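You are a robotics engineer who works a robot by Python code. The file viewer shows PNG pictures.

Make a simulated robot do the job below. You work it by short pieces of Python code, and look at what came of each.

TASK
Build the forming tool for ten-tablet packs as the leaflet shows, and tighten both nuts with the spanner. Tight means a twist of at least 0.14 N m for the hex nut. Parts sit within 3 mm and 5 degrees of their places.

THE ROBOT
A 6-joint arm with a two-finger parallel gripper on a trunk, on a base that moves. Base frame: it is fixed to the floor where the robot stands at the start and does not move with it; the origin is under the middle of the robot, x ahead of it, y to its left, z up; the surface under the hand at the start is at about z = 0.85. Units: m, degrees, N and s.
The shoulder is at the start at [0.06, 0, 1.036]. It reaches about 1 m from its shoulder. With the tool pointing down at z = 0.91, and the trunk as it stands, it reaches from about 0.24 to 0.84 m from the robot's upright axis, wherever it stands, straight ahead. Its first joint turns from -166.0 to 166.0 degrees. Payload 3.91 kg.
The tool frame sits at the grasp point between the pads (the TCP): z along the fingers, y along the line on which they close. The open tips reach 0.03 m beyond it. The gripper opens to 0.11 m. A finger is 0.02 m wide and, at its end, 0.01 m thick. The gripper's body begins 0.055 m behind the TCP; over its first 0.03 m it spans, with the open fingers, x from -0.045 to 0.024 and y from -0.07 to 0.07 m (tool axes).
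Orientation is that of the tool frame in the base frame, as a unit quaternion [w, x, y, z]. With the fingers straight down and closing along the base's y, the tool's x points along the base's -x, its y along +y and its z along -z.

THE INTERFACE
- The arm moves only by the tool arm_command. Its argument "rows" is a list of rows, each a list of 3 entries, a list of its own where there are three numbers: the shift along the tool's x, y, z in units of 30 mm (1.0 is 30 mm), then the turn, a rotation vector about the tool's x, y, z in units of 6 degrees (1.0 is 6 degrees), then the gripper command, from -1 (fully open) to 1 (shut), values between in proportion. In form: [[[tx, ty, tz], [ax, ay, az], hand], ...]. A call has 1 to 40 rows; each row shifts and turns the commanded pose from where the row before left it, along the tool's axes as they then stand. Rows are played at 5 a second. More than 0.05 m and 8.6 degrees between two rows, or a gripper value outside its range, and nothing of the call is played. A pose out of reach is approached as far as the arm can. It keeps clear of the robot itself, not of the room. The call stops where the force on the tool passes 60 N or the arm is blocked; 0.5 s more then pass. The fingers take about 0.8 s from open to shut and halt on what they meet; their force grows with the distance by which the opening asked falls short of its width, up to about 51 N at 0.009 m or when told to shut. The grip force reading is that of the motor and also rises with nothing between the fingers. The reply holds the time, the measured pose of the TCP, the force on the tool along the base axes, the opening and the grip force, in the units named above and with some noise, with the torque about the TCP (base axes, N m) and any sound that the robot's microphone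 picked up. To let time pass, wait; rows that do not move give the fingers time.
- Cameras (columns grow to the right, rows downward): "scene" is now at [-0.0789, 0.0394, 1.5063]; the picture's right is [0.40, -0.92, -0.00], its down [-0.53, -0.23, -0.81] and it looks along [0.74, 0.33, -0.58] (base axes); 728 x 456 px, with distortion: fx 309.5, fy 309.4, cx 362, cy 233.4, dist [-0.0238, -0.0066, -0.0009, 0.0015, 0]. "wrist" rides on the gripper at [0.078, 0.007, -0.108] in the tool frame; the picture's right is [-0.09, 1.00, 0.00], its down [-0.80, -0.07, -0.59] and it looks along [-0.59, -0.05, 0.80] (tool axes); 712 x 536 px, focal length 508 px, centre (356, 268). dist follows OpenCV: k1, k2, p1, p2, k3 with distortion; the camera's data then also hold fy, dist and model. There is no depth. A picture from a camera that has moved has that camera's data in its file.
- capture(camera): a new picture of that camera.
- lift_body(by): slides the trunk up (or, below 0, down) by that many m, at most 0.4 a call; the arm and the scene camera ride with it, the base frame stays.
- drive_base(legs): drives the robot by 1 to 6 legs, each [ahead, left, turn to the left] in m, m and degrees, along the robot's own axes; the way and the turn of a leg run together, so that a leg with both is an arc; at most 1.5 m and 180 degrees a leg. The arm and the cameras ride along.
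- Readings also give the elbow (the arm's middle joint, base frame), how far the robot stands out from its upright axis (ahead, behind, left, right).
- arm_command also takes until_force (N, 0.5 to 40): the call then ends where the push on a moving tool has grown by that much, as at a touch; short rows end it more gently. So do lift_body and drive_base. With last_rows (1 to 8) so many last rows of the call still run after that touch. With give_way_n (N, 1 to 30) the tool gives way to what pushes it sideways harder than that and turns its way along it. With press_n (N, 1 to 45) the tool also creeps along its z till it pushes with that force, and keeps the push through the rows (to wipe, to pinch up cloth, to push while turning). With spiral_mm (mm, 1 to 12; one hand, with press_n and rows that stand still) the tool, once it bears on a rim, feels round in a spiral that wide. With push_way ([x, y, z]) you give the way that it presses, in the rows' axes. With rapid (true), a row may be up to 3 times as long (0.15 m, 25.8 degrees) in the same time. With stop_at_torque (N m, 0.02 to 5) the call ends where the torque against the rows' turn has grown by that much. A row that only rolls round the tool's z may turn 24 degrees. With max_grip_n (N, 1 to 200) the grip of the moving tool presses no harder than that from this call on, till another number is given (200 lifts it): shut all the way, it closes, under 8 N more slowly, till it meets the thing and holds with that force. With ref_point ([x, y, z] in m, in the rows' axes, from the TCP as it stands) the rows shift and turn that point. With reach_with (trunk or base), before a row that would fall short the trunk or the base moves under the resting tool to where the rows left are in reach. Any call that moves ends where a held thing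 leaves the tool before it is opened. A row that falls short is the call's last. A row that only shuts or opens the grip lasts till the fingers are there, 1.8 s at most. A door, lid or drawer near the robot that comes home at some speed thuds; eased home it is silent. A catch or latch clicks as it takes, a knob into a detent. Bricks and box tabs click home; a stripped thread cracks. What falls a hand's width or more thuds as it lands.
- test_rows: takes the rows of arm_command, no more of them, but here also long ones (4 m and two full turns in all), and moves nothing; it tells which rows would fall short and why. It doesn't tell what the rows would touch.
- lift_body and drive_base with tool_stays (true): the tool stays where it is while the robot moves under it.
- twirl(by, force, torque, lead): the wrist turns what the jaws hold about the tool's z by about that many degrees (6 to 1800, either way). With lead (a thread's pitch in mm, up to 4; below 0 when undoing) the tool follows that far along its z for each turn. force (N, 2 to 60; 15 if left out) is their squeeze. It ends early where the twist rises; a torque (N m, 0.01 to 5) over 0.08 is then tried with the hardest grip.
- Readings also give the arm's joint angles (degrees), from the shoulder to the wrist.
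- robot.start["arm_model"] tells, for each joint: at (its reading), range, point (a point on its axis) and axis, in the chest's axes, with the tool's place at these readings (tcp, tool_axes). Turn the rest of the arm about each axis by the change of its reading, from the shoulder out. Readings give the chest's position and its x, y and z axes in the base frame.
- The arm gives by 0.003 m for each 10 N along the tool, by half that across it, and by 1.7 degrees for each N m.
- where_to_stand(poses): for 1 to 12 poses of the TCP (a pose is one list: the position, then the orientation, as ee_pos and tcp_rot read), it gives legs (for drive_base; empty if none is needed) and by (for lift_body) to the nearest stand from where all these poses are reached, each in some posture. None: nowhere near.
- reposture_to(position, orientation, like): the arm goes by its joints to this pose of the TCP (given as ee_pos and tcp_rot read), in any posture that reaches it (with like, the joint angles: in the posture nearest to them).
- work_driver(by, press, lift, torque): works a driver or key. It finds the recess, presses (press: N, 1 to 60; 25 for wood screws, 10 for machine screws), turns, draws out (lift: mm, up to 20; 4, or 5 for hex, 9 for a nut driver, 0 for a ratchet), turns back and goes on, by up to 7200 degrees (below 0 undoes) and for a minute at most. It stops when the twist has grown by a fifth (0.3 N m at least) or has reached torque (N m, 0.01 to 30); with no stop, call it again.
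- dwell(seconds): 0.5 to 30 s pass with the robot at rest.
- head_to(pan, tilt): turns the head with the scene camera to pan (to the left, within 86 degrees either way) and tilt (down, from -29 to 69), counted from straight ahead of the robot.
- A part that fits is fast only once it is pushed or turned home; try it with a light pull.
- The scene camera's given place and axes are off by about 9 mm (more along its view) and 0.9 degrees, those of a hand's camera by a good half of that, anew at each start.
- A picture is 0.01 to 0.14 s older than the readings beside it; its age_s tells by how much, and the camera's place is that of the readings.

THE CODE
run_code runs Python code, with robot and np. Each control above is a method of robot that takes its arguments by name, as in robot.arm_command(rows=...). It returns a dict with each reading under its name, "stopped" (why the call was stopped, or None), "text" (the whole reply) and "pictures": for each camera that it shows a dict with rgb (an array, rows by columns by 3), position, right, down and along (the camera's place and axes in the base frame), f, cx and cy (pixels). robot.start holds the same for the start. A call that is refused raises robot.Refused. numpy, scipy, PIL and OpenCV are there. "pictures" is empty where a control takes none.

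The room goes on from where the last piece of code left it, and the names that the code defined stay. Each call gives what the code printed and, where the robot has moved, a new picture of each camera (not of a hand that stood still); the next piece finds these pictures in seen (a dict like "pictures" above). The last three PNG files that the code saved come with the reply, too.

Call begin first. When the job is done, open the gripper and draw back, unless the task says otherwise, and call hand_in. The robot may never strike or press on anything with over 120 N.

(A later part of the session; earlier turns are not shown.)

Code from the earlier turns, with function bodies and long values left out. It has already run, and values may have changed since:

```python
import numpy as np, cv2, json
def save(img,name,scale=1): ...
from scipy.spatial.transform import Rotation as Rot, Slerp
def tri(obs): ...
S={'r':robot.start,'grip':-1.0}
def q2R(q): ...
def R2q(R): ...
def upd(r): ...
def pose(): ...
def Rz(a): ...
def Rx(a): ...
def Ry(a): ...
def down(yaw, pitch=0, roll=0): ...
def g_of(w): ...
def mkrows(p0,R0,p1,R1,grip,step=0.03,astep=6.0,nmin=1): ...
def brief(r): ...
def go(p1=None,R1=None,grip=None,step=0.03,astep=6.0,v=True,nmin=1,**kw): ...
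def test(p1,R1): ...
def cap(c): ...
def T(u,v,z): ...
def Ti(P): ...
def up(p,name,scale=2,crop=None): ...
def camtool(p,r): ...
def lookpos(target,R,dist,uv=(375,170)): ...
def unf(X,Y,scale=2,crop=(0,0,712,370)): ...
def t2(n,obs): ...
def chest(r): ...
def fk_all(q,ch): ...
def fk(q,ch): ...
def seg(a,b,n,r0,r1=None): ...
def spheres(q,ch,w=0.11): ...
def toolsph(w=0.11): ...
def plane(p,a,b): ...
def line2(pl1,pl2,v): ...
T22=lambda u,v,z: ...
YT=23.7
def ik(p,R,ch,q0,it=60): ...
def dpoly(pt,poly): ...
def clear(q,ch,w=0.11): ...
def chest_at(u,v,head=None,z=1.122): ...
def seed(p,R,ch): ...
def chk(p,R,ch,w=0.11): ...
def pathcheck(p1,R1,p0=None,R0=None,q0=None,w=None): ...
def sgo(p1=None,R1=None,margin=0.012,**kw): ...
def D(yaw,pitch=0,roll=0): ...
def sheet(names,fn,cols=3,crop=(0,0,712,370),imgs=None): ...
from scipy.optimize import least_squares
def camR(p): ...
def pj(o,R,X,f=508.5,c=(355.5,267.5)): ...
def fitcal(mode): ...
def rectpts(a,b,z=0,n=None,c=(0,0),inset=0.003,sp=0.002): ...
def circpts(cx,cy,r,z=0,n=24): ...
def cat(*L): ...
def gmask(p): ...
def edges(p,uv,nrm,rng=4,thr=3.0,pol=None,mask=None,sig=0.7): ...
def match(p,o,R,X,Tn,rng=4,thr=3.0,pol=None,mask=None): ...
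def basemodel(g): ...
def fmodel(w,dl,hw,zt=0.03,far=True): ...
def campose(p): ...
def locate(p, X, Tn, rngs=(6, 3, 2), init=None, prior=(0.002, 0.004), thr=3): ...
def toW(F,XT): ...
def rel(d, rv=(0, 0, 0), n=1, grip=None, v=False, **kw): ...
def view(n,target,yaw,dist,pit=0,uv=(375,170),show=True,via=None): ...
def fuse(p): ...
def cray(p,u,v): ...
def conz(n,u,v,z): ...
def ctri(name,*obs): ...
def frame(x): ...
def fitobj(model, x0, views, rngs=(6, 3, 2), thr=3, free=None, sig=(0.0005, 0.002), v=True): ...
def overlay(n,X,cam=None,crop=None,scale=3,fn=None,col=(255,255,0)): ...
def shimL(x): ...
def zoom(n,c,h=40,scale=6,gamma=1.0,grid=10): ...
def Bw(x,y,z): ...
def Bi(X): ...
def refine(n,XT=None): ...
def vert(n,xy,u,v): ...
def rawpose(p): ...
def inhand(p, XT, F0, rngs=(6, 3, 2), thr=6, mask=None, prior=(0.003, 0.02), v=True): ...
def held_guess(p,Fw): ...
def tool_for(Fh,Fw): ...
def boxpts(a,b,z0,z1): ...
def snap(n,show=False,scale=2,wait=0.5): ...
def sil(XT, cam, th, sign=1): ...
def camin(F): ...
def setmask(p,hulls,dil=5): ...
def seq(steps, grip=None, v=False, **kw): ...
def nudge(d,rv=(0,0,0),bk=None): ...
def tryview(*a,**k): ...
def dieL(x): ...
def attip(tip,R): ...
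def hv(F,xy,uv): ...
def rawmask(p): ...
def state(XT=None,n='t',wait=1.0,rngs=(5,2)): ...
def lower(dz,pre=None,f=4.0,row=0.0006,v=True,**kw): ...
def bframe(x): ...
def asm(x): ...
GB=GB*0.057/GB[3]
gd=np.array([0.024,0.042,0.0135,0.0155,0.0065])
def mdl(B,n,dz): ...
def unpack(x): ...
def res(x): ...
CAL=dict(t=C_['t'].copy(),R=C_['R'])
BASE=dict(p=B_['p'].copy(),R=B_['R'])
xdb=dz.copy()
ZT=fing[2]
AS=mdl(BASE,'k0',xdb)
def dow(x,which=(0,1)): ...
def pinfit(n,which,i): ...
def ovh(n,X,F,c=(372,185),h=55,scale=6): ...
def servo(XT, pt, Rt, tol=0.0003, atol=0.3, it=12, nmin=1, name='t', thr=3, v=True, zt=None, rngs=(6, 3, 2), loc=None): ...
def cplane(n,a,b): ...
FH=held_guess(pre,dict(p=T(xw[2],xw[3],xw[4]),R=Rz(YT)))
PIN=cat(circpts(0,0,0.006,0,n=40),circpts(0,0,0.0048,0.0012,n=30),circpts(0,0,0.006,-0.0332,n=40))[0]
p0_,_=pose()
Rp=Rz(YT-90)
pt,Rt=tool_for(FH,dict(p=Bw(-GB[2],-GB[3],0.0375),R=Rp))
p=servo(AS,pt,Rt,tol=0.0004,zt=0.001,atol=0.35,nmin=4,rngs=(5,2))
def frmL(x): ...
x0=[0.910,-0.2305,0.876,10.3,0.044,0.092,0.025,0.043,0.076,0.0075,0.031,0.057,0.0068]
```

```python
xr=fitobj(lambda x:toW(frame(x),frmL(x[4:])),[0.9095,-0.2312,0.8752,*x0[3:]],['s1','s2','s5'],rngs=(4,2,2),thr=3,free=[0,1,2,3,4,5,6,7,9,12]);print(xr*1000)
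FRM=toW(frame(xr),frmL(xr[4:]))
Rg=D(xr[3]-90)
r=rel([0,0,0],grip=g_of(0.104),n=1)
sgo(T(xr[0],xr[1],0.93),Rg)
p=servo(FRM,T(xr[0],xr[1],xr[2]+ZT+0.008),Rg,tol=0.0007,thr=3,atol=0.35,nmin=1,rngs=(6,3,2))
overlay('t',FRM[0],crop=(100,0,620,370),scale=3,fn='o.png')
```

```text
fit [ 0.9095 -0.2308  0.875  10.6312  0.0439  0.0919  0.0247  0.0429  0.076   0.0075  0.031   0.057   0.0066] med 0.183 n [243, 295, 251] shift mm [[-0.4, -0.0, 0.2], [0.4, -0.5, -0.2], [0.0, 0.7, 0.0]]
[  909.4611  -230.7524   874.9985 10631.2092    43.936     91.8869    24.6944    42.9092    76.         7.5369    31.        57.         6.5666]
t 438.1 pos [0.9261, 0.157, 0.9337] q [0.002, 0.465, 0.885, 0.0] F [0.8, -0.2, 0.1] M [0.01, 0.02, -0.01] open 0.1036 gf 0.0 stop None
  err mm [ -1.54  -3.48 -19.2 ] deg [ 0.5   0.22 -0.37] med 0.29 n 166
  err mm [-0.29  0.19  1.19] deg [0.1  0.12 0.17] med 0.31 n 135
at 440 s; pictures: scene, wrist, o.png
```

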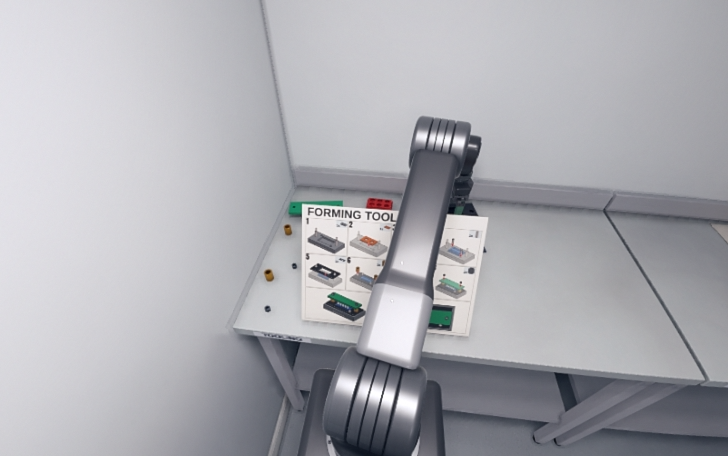

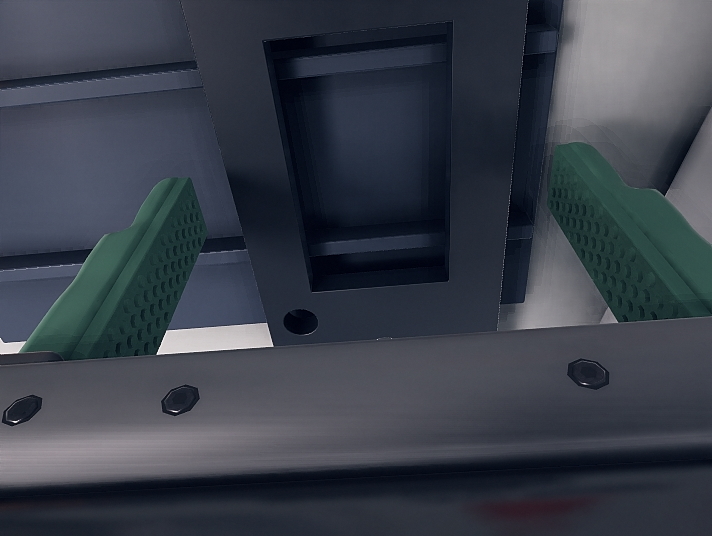

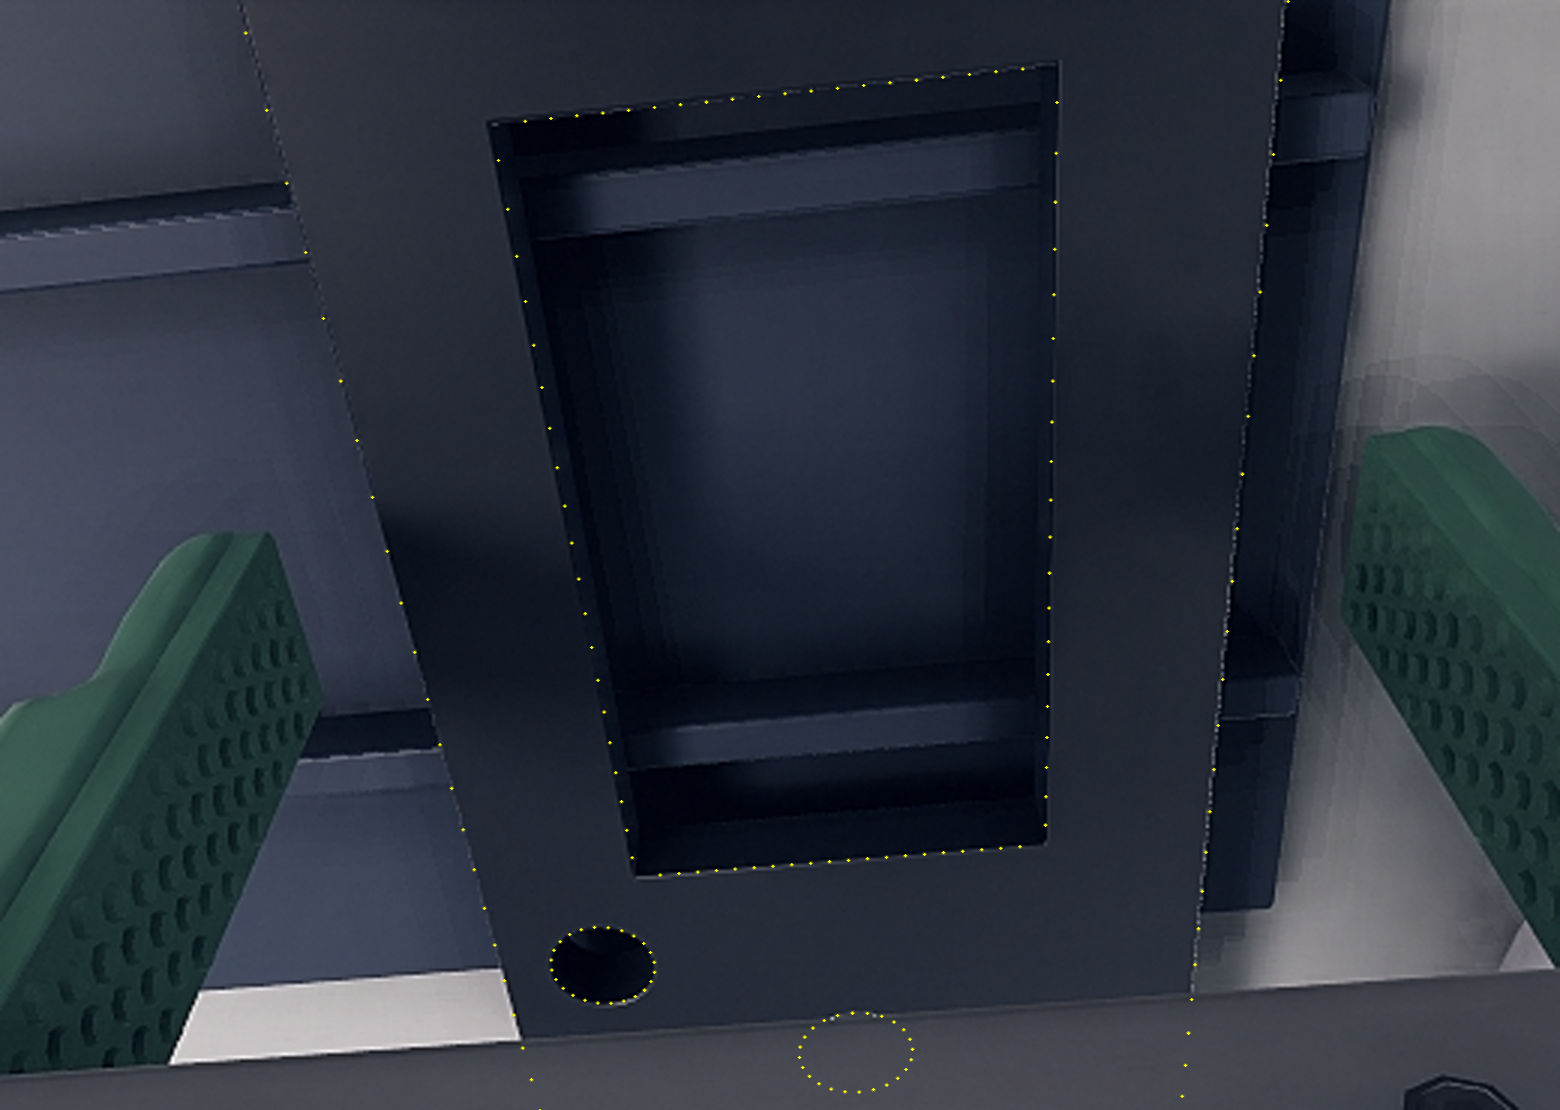

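```python
p=servo(FRM,T(xr[0],xr[1],xr[2]+ZT-0.0072),Rg,tol=0.0007,zt=0.0006,thr=3,atol=0.35,nmin=1,rngs=(6,3,2))
pre=p
r=rel([0,0,0],grip=1,max_grip_n=50,n=1,v=True)
p=snap('g0');brief(S['r'])
rel([0,0,0.012],n=4,v=True)
p=snap('g1',wait=1.5);print(S['r']['mean force'],S['r']['moment'])
FH=inhand(p,frmL(xr[4:]),held_guess(pre,frame(xr)),thr=3,rngs=(5,2,2))
overlay('g1',toW(FH,frmL(xr[4:]))[0],(CAL['t'],CAL['R']),crop=(100,0,620,370),scale=3,fn='o.png');print(FH)
```

```text
err mm [ -0.32   0.18 -14.03] deg [0.16 0.12 0.18] med 0.34 n 138
  err mm [-0.28  1.23 -0.87] deg [0.12 0.14 0.28] med 0.29 n 117
  err mm [ 0.56  0.79 -0.15] deg [0.   0.15 0.26] med 0.31 n 117
  err mm [0.89 0.08 0.45] deg [0.05 0.12 0.26] med 0.27 n 114
  err mm [-0.12  0.67  0.52] deg [0.05 0.11 0.27] med 0.31 n 115
t 445.7 pos [0.9263, 0.1552, 0.8976] q [0.0, 0.469, 0.883, 0.003] F [1.1, 0.0, -0.6] M [-0.02, 0.11, 0.05] open 0.0872 gf 50.7 stop None
t 446.2 pos [0.9262, 0.1554, 0.8976] q [0.0, 0.469, 0.883, 0.003] F [0.6, -0.6, -1.0] M [0.0, -0.16, -0.02] open 0.0872 gf 50.7 stop None
t 447.3 pos [0.9256, 0.1541, 0.908] q [-0.002, 0.467, 0.884, 0.002] F [-0.3, 0.0, -2.4] M [-0.01, 0.0, 0.0] open 0.0872 gf 50.5 stop None
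[0.12, -0.08, -2.55] [0.01, 0.03, -0.01]
in hand [ 0.47 -0.   22.01] rot [-0.19  0.43 -0.04] med 0.3 n 104
{'p': array([ 0.0005, -0.    ,  0.022 ]), 'R': array([[ 0.0053,  0.9999, -0.0087],
       [ 1.    , -0.0053, -0.0015],
       [-0.0015, -0.0086, -1.    ]])}
at 449 s; pictures: scene, wrist, o.png
```

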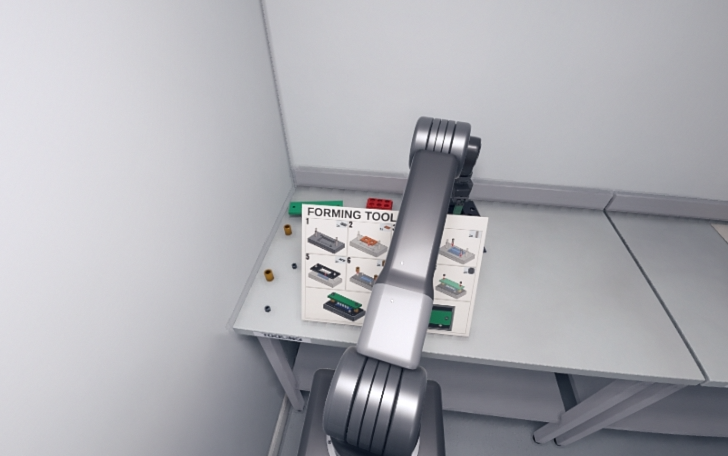

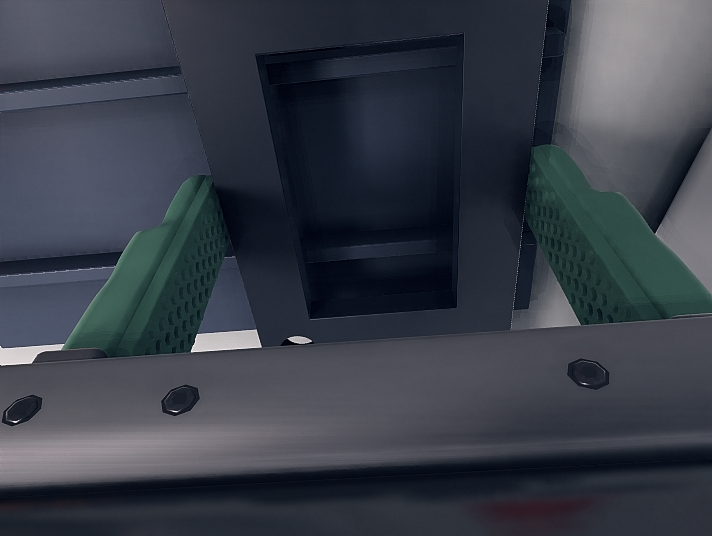

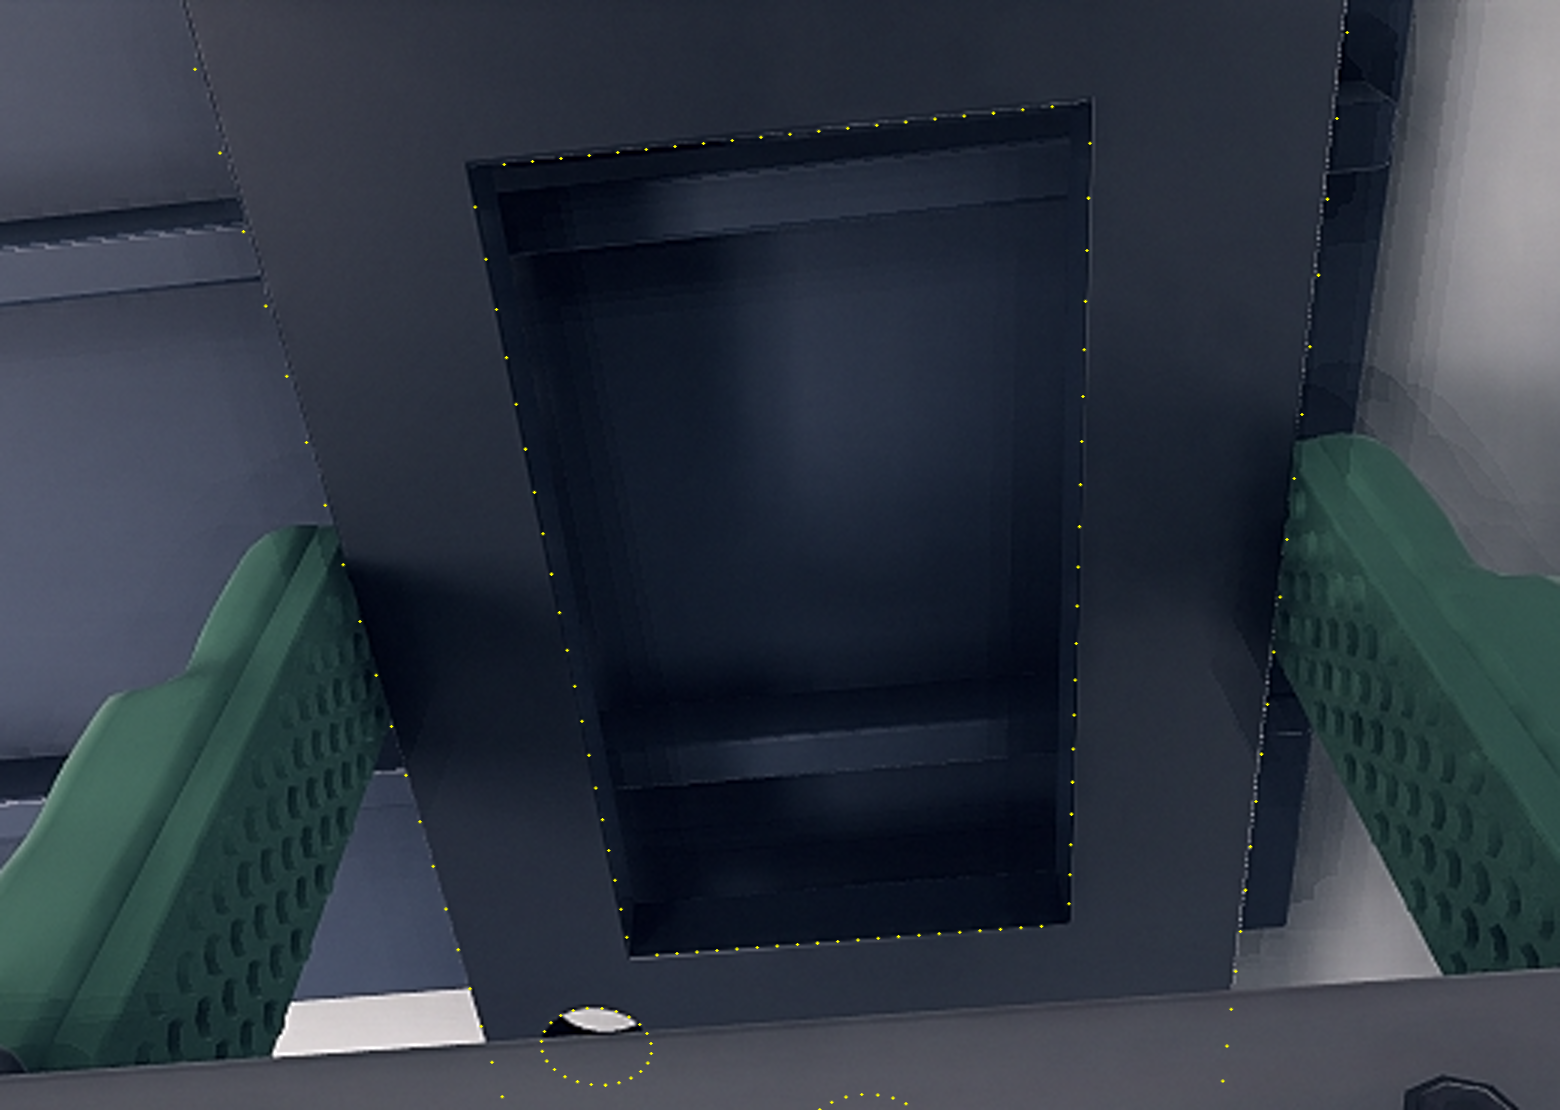

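```python
p0_,_=pose();sgo(p0_+[0,0,0.075],step=0.015,v=False)
sgo(T(0.86,-0.36,0.985),D(-90),step=0.02)
p=snap('g2',True)
def frmS(F,th=0.010):
    cm=camin(F);x=xr[4:]
    return cat(sil(rectpts(0.044,0.092,n=60),cm,th),sil(rectpts(x[2],x[3],n=30),cm,th,-1))
def fit_in(p,mod,F0,extra,rngs=(4,2,2),thr=8,mask=None,prior=(0.003,0.01),ex_sig=None):
    x=np.r_[np.zeros(6),extra]
    def F(x): return dict(p=F0['p']+x[:3],R=Rot.from_rotvec(x[3:6]).as_matrix()@F0['R'])
    for rng in rngs:
        X,Tn=toW(F(x),mod(x[6:]));e,nr,ok=match(p,CAL['t'],CAL['R'],X,Tn,rng,thr,mask=mask)
        s=least_squares(lambda x:np.r_[((pj(CAL['t'],CAL['R'],toW(F(x),mod(x[6:]))[0])-e)*nr).sum(1)[ok],x[:3]/prior[0]*0.3,x[3:6]/prior[1]*0.3,(x[6:]-extra)/(ex_sig if ex_sig is not None else 0.001)*0.3],x,loss='soft_l1',f_scale=0.3,x_scale=0.001);x=s.x
    print('in hand',np.round(F(x)['p']*1000,2),'rot',np.round(np.degrees(x[3:6]),2),'extra',x[6:]*1000,'med',round(np.median(abs(s.fun)),2),'n',ok.sum())
    return F(x),x[6:]
F0=dict(p=np.array([0.0003,0,0.0222]),R=np.array([[0,1,0],[1,0,0],[0,0,-1.]]));cm=camin(F0)
mod=lambda e:cat(sil(rectpts(0.044,0.092,n=60),cm,0.01),sil(rectpts(e[1],e[2],n=30),cm,e[0],-1))
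FH2,ex=fit_in(p,mod,F0,np.array([0.010,0.0247,0.0428]),ex_sig=np.array([0.001,0.0001,0.0001]))
overlay('g2',toW(FH2,mod(ex))[0],(CAL['t'],CAL['R']),crop=(100,0,620,370),scale=3,fn='o.png')
```

```text
t 452.1 pos [0.9334, 0.0145, 0.9847] q [0.001, 0.544, 0.839, -0.002] F [0.8, 0.6, -3.1] M [0.01, 0.04, 0.01] open 0.0872 gf 51.5 stop None
in hand [ 0.43  0.01 23.05] rot [ 0.16 -0.08 -0.21] extra [ 8.7057 24.7934 42.7898] med 0.08 n 169
at 453 s; pictures: scene, wrist, g2.png, o.png
```

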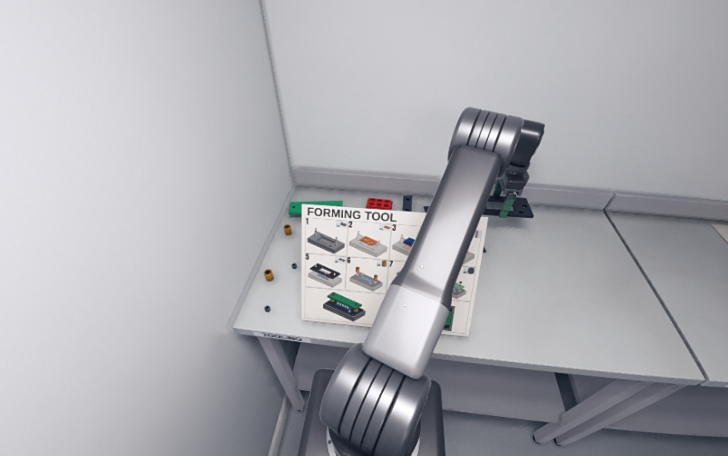

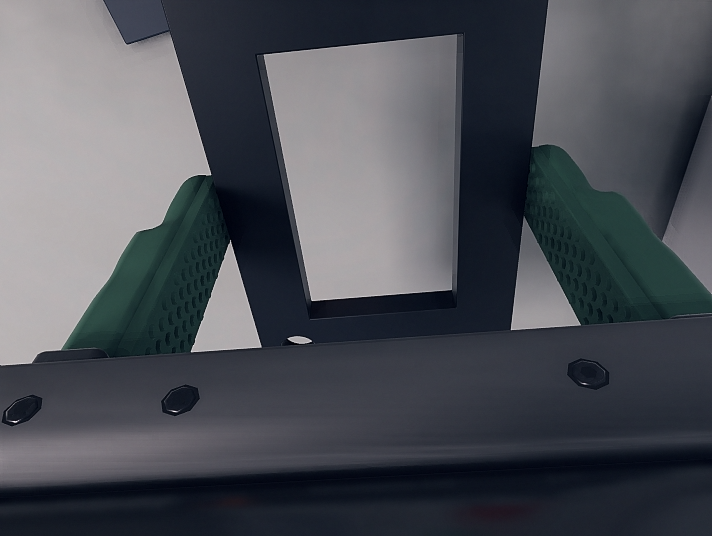

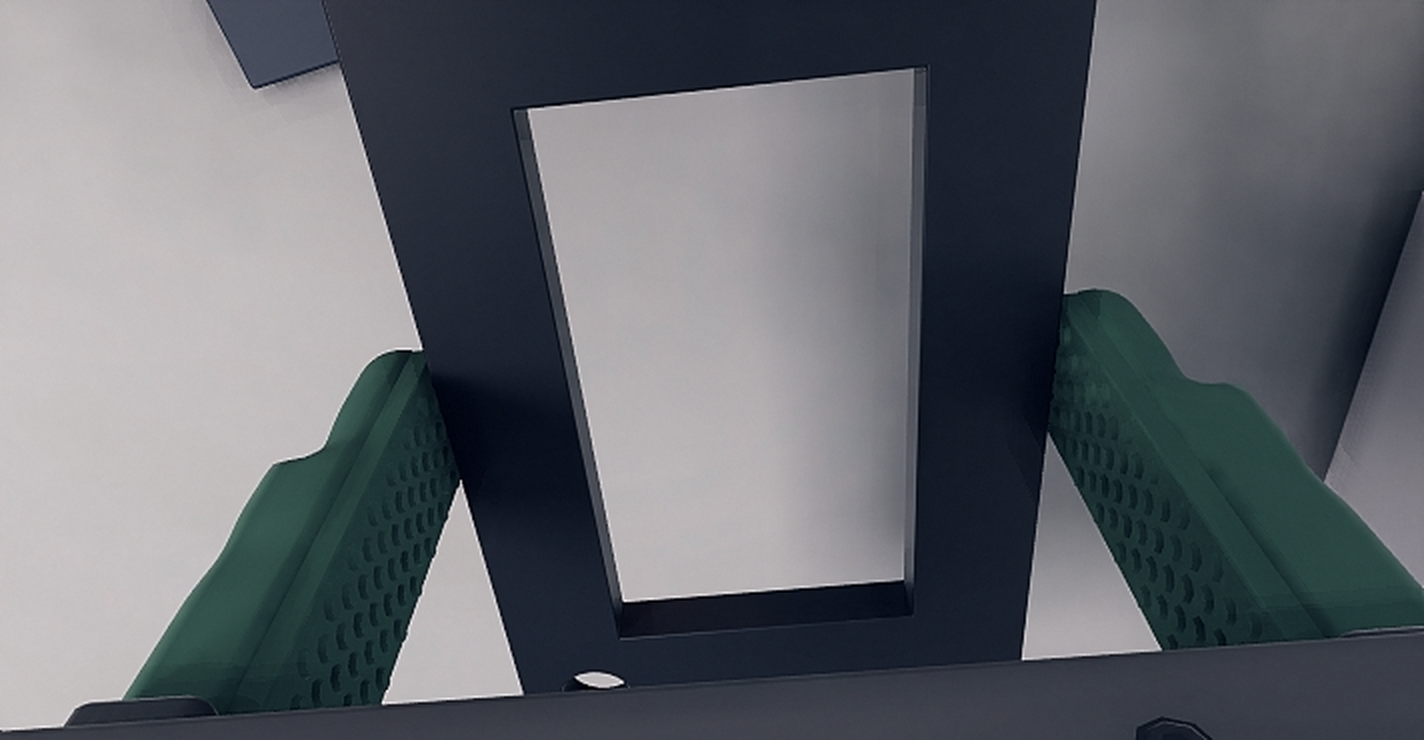

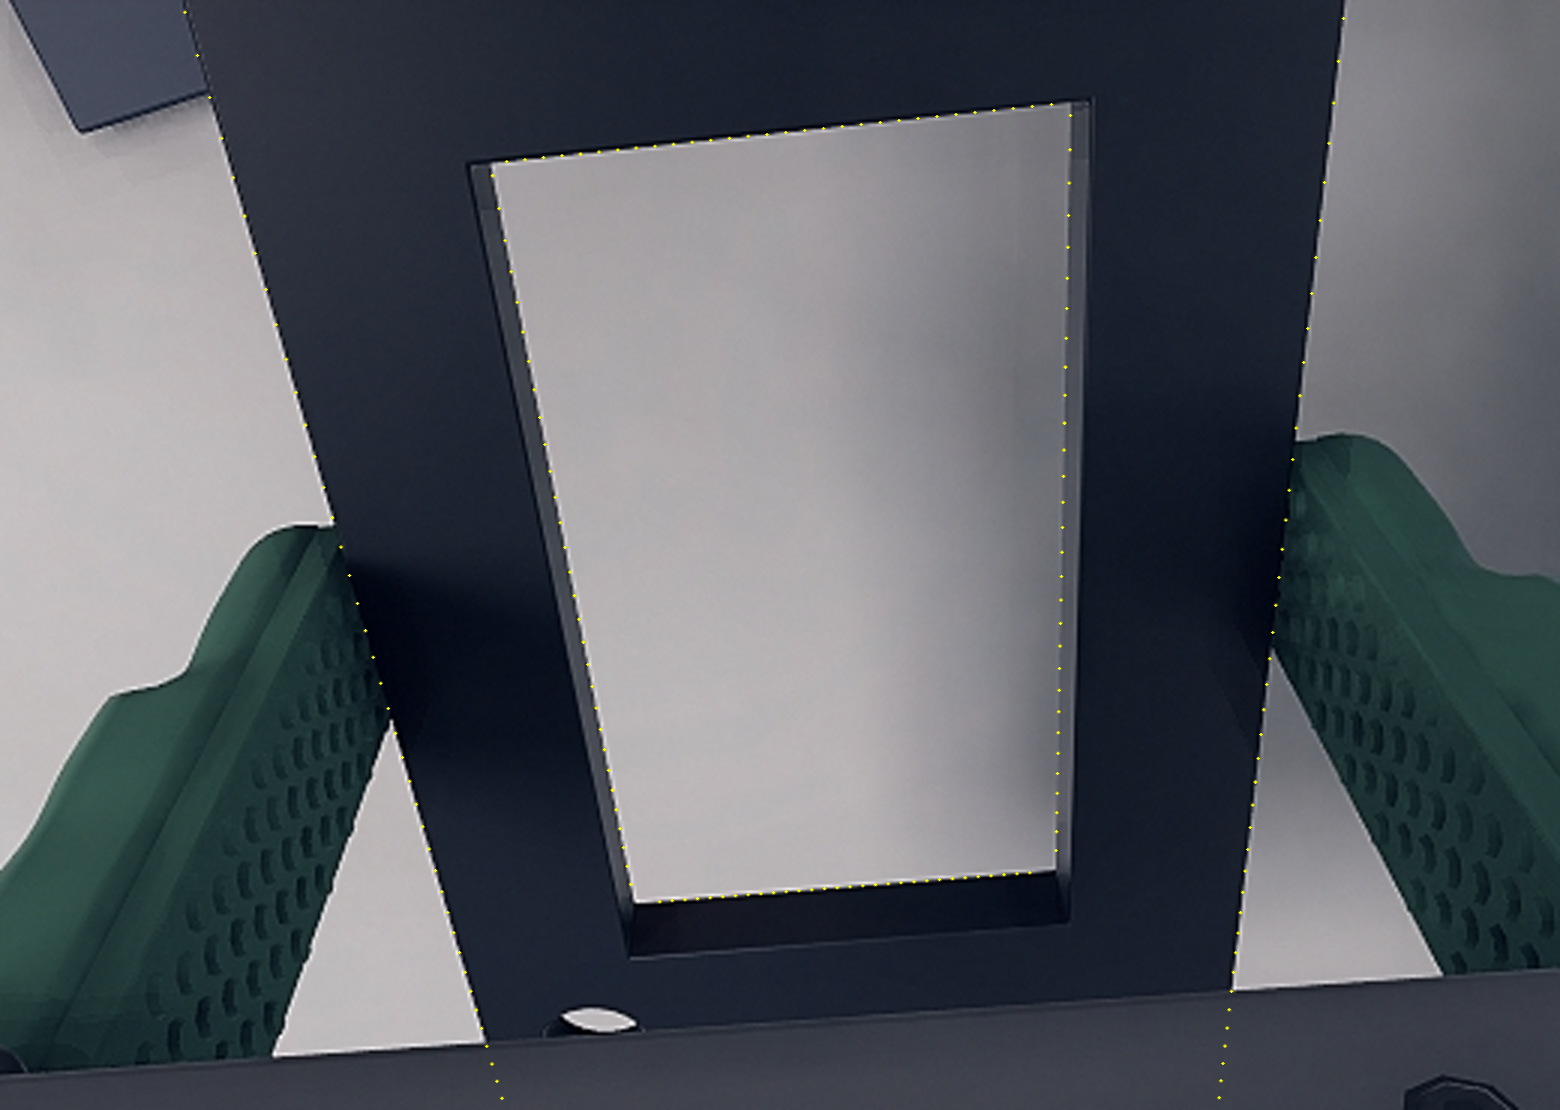

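```python
FH=dict(p=FH2['p']-[0,0,0.0005],R=FH2['R'])
_setmask0=setmask
HOLE=[]
def setmask(p,hulls,dil=5):
    _setmask0(p,hulls,dil)
    if HOLE:
        m=np.ones((536,712),np.uint8)
        for H in HOLE:
            fm=np.zeros_like(m);cv2.fillConvexPoly(fm,cv2.convexHull(np.round(pj(CAL['t'],CAL['R'],H)).astype(np.int32)),1);m&=fm
        p['mask']|=(cv2.erode(m,np.ones((7,7),np.uint8))>0)&rawmask(p)
HELD=[boxpts(0.044,0.092,-0.01,0)@FH['R'].T+FH['p']]
HOLE=[boxpts(0.0247,0.0428,z,z)@FH['R'].T+FH['p'] for z in (0,-0.01)]
DIE=toW(bframe(xdb),dieL(gd))
sgo(T(0.84,-0.2,1.01),D(-90),step=0.02,v=False)
pt,Rt=tool_for(FH,dict(p=Bw(0,0,0.105),R=BASE['R']));sgo(pt,Rt,step=0.02)
pt,Rt=tool_for(FH,dict(p=Bw(0,0,0.076),R=BASE['R']))
p=servo(DIE,pt,Rt,tol=0.0007,zt=0.001,atol=0.3,nmin=2,rngs=(6,3,2))
overlay('t',DIE[0],crop=(100,0,620,370),scale=3,fn='o.png')
```

```text
t 457.9 pos [0.6753, 0.3304, 1.0075] q [0.001, 0.552, 0.834, 0.001] F [0.0, -0.1, -2.4] M [0.0, -0.03, -0.02] open 0.0872 gf 50.9 stop None
  err mm [ -1.33   0.81 -28.97] deg [ 0.24  0.01 -0.13] med 0.08 n 140
  err mm [ 0.28 -0.    0.3 ] deg [ 0.27 -0.05  0.38] med 0.1 n 154
  err mm [0.03 0.13 0.28] deg [ 0.3  -0.12 -0.11] med 0.11 n 153
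  err mm [ 1.18 -1.14  0.98] deg [ 0.34 -0.11 -0.12] med 0.1 n 159
  err mm [ 0.23 -0.46  0.19] deg [-0.21 -0.22 -0.13] med 0.12 n 156
at 464 s; pictures: scene, wrist, o.png
```

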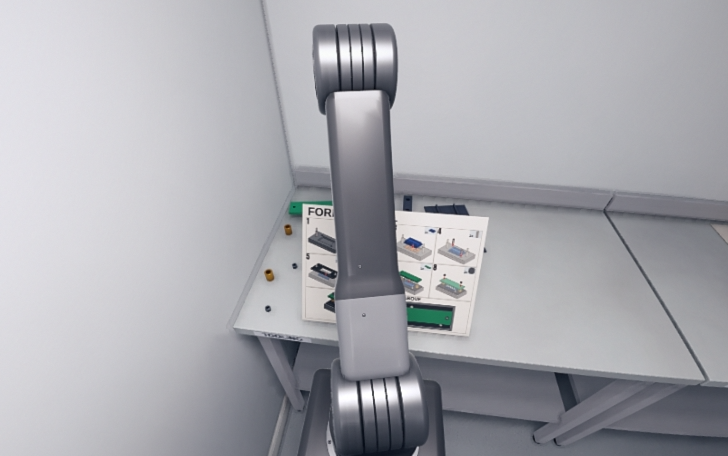

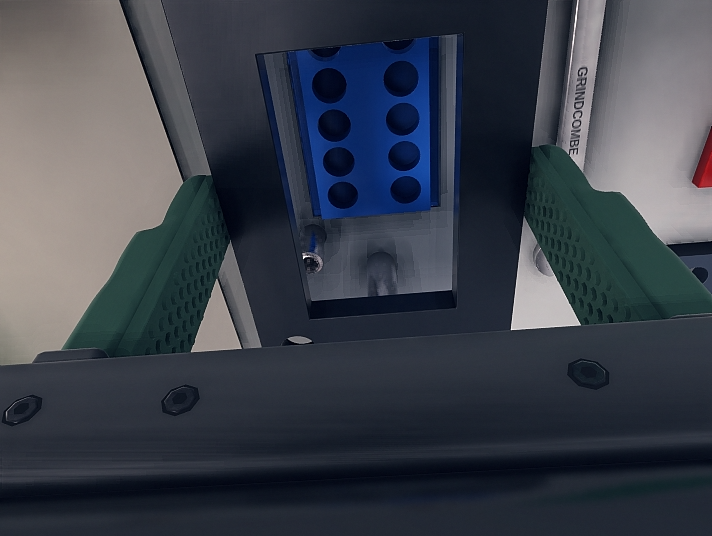

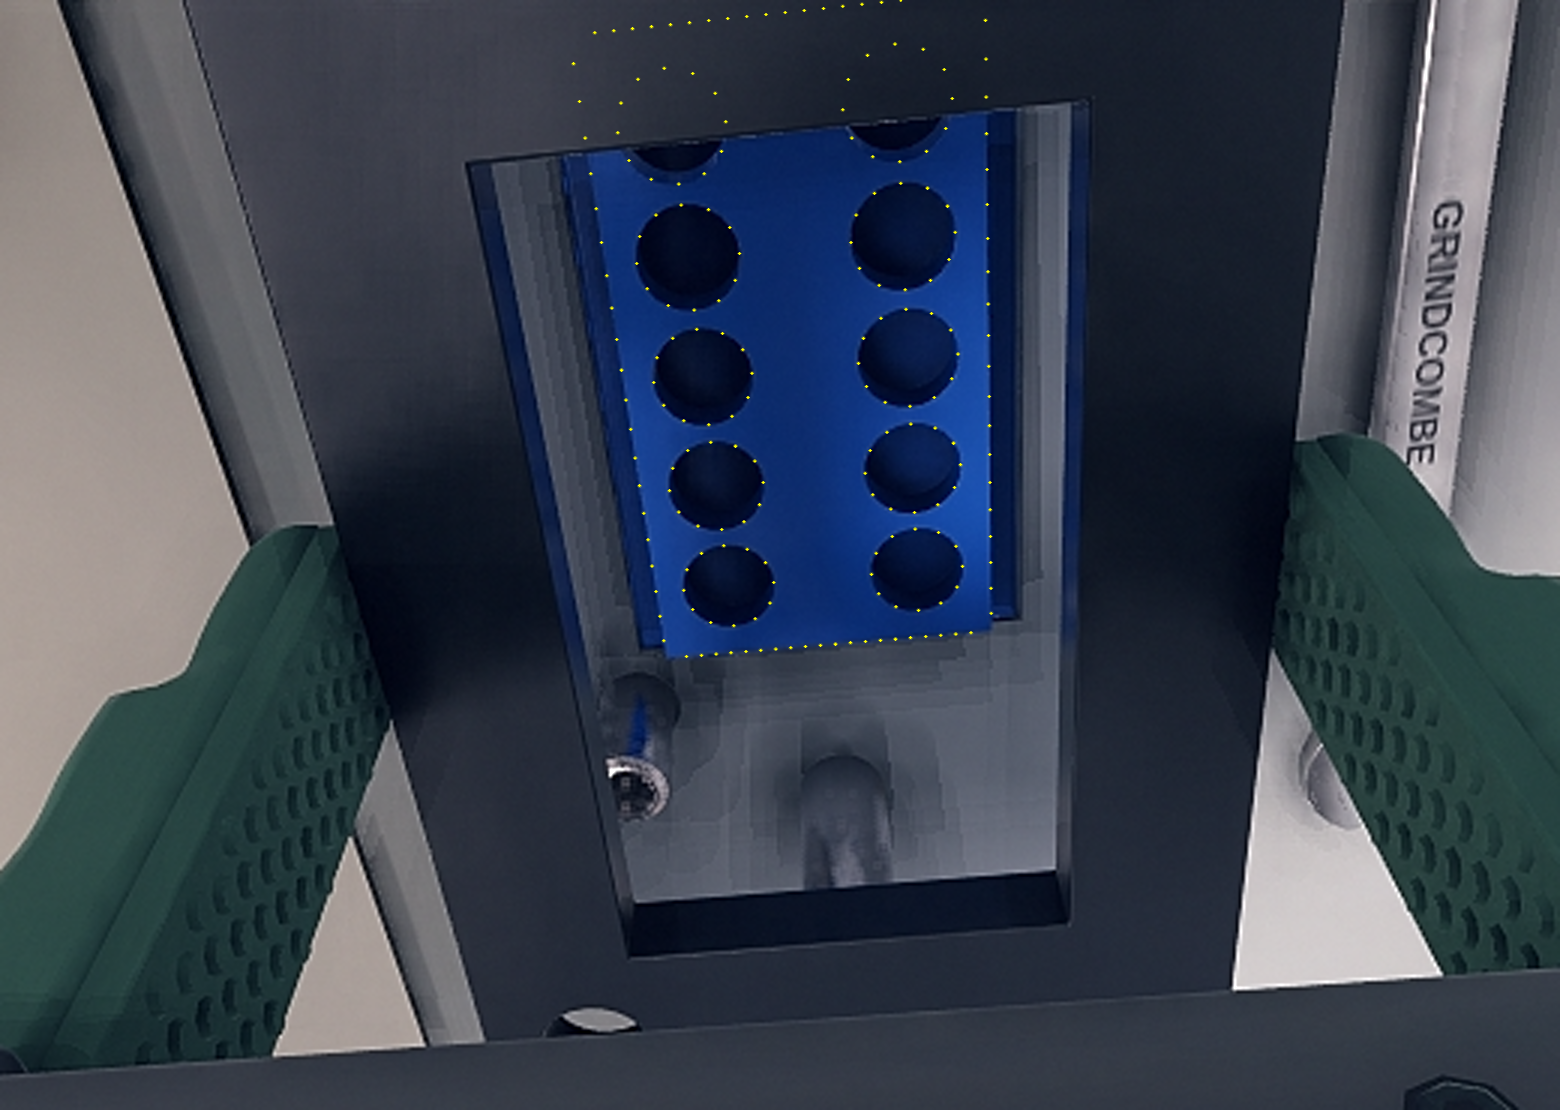

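```python
r=lower(0.025,f=4,row=0.0015)
e=state(DIE)
if not r['stopped']:
    pt,Rt=tool_for(FH,dict(p=Bw(0,0,0.0505),R=BASE['R']))
    p=servo(DIE,pt,Rt,tol=0.00035,zt=0.001,atol=0.25,nmin=4,rngs=(5,2),it=14)
    if p['ok']:
        r=lower(0.014,f=5,row=0.0007);e=state(DIE)
```

```text
t 467.6 pos [0.6732, 0.3304, 0.9535] q [-0.003, 0.553, 0.833, 0.001] F [0.0, -0.4, -3.2] M [-0.01, -0.01, 0.0] open 0.0872 gf 50.8 stop None
part at mm [ 0.5   0.9  51.36] tilt [ 0.27 -0.22] yaw 0.07 F [-0. -0. -3.] med 0.15 161
  err mm [-0.62 -0.8  -0.85] deg [-0.22 -0.27 -0.07] med 0.15 n 161
  err mm [-0.39 -0.12  0.87] deg [-0.18  0.25 -0.14] med 0.13 n 164
  err mm [ 1.18 -0.4   0.77] deg [ 0.31  0.24 -0.15] med 0.13 n 162
  err mm [0.42 0.62 1.16] deg [ 0.36  0.22 -0.16] med 0.13 n 162
  err mm [-0.85 -0.44  0.79] deg [-0.1   0.03  0.39] med 0.13 n 164
  err mm [-0.75 -0.36  1.28] deg [-0.11  0.   -0.13] med 0.12 n 163
  err mm [-0.83  0.47 -0.03] deg [-0.15  0.01 -0.11] med 0.12 n 164
  err mm [ 0.15  0.32 -0.34] deg [-0.16 -0.   -0.13] med 0.1 n 162
t 481.6 pos [0.6731, 0.3293, 0.9402] q [-0.001, 0.552, 0.834, 0.002] F [0.1, 0.0, -2.7] M [-0.02, 0.02, -0.02] open 0.0872 gf 50.7 stop stopped in row 20: the force on the tool changed by as much as was asked; the commanded pose now lies on the row's line, as far along as the tool got
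part at mm [-0.38 -0.26 38.75] tilt [ 0.01 -0.14] yaw 0.13 F [ 0.  -0.1 -3.3] med 0.13 169
at 483 s; pictures: scene, wrist
```

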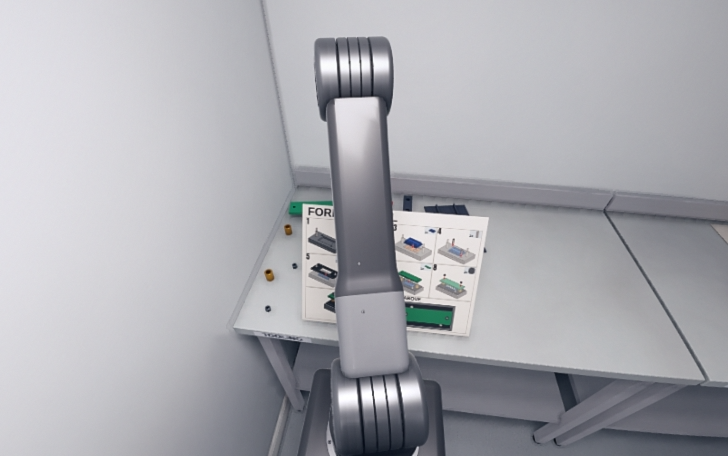

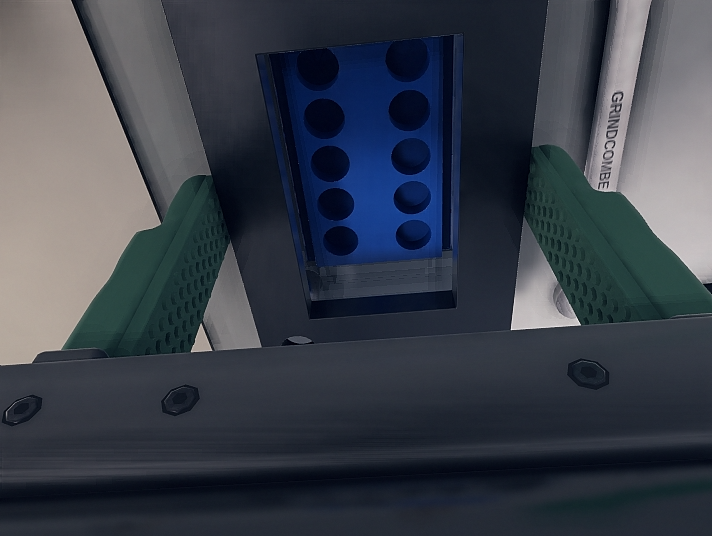

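```python
r=lower(0.016,pre=BASE['R']@[0.0004,0.00025,0.0008],f=7,row=0.0007);e=state(DIE)
```

```text
t 487.9 pos [0.6725, 0.3298, 0.9264] q [-0.001, 0.552, 0.834, 0.002] F [0.8, -1.0, -3.3] M [0.0, 0.02, 0.03] open 0.0872 gf 50.8 stop None
part at mm [-0.19  0.58 23.98] tilt [-0.  -0.1] yaw 0.13 F [ 0.1 -0.3 -3.1] med 0.15 170
at 489 s; pictures: scene, wrist
```

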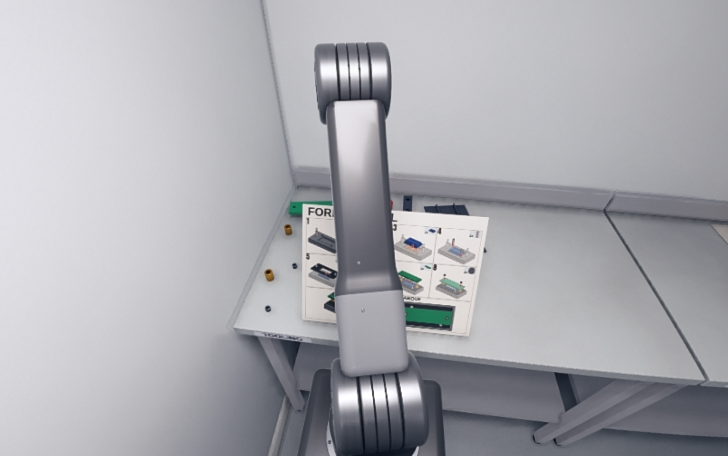

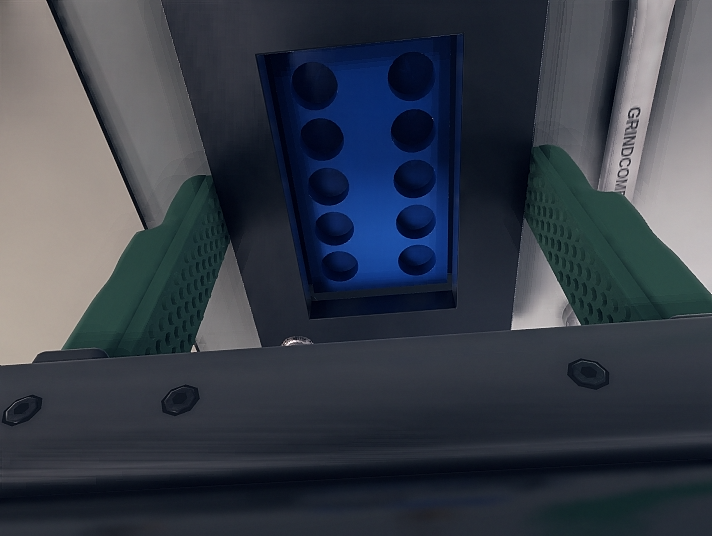

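```python
r=lower(0.018,pre=BASE['R']@[0.0001,-0.0006,0.0],f=7,row=0.0006);e=state(DIE)
```

```text
t 495.2 pos [0.672, 0.3303, 0.9137] q [0.0, 0.553, 0.833, 0.002] F [-0.4, -0.4, -2.9] M [-0.07, 0.01, -0.07] open 0.0872 gf 51.2 stop stopped in row 29: the force on the tool changed by as much as was asked; the commanded pose now lies on the row's line, as far along as the tool got
part at mm [-0.47  0.08 10.24] tilt [-0.01 -0.01] yaw 0.06 F [ 0.5 -0.1 -3.4] med 0.17 130
at 496 s; pictures: scene, wrist
```

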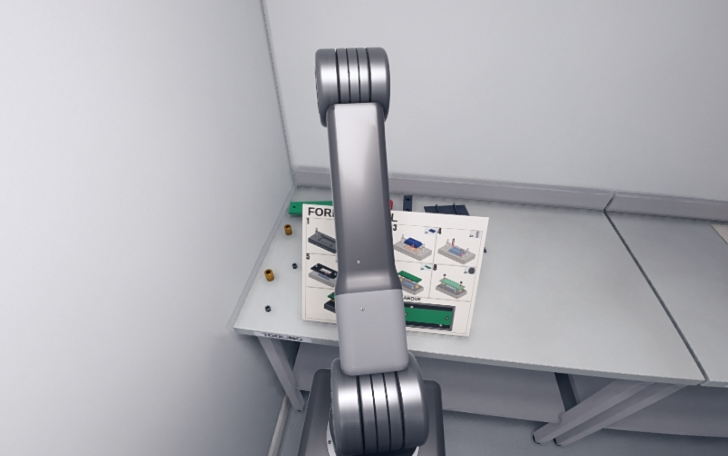

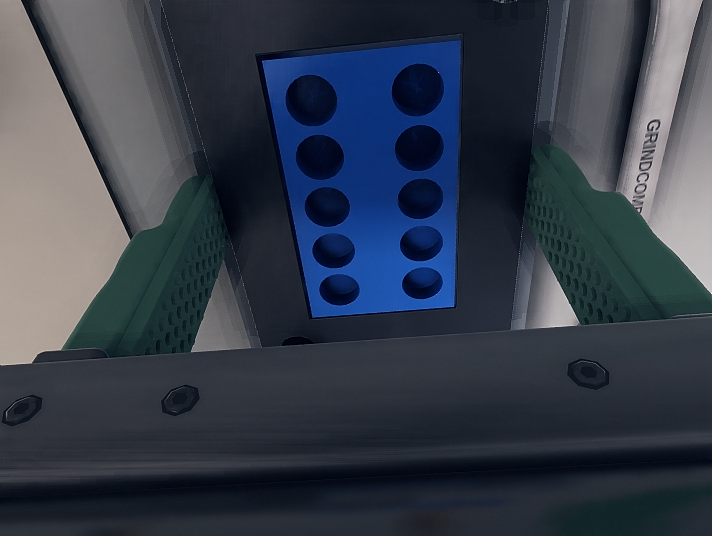

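```python
r=rel([0,0,0],grip=g_of(0.098),v=True,max_grip_n=200);HELD=[];HOLE=[]
rel([0,0,0.09],n=5,v=True)
sgo(Bw(0.02,0,0.14),D(-90),grip=-1,v=False)
view('k3',(0.749,0.032,0.885),-95,0.28,show=False)
sgo(T(0.79,0.05,1.03),D(20),v=False,astep=8)
sgo(T(0.79,0.10,1.03),D(140),v=False,astep=8)
tryview('n0',(0.58,0.27,0.87),155,0.36,pit=-12,show=False)
sgo(T(0.76,0.15,1.20),D(120),v=False)
tryview('n1',(0.56,0.26,0.87),120,0.50,pit=0,show=False)
sheet(['k3','n0','n1'],'sheet.png',2)
```

```text
t 497.0 pos [0.6722, 0.3299, 0.9136] q [0.0, 0.553, 0.833, 0.001] F [-0.2, -0.5, -0.8] M [-0.01, -0.01, -0.01] open 0.0984 gf 0.0 stop None
t 498.4 pos [0.6724, 0.3319, 1.0038] q [0.0, 0.553, 0.833, 0.002] F [0.1, 0.4, 0.0] M [-0.04, -0.01, -0.03] open 0.0984 gf 0.0 stop None
k3 [0.747  0.0767 1.0276] [-17.1, 43.3, 0.0, 77.6, -0.1, 59.1, 113.1]
n0 [0.692  0.2246 1.0625] [-29.9, 43.3, 0.0, 69.8, 10.4, 73.9, -127.6]
n1 [0.6363 0.1414 1.2124] [-29.1, 21.0, 0.0, 79.7, -0.2, 79.2, -90.2]
at 514 s; pictures: scene, wrist, sheet.png
```

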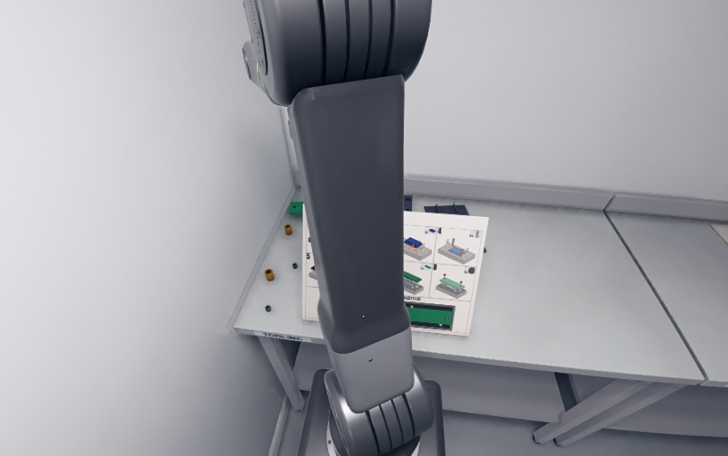

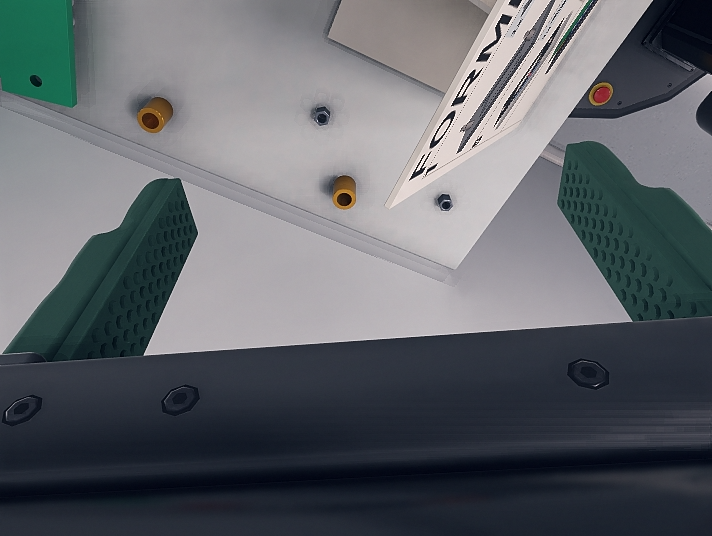

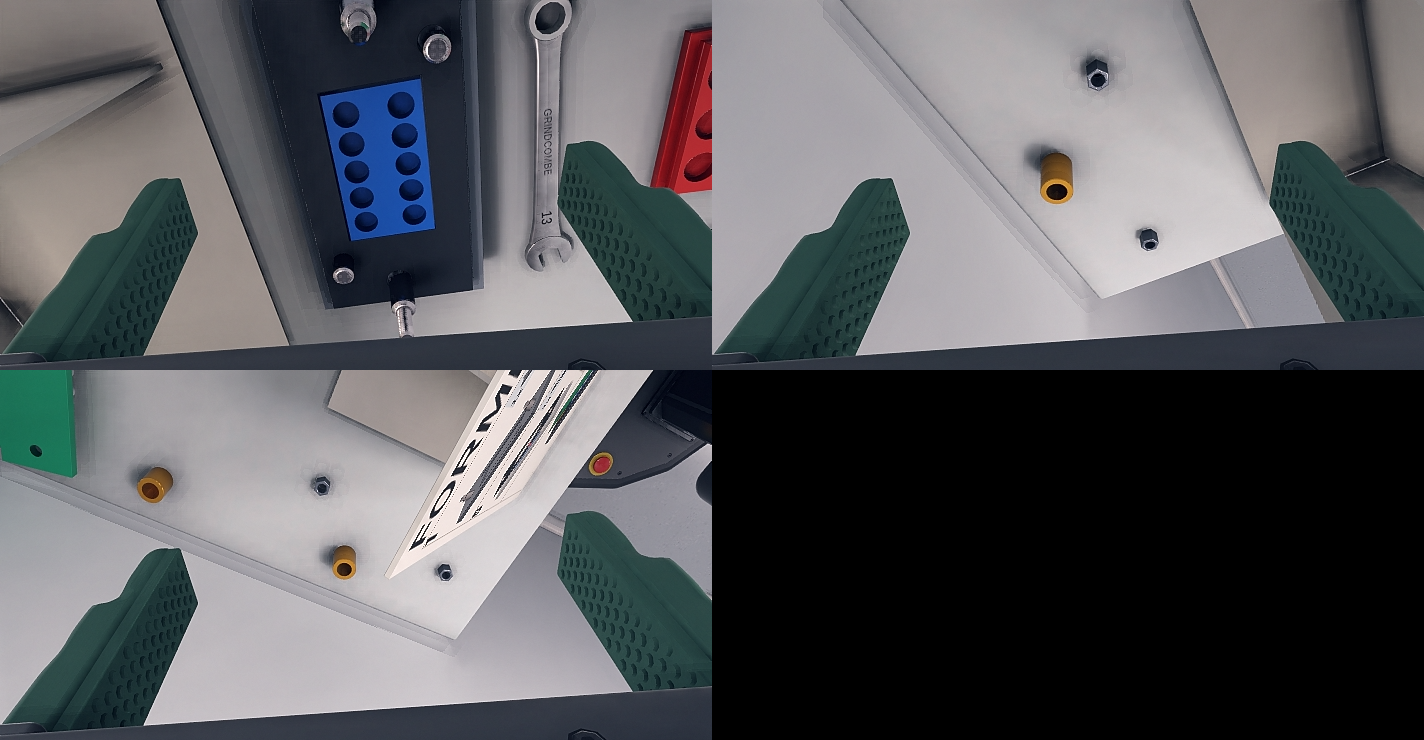

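```python
sgo(T(0.55,0.15,1.22),D(70),v=False)
tryview('n2',(0.56,0.26,0.87),55,0.50,pit=0,show=True)
```

```text
n2 [0.4833 0.1412 1.211 ] [-42.4, 3.5, 0.0, 99.5, 0.2, 77.2, -11.9]
at 518 s; pictures: scene, wrist, n2.png
```

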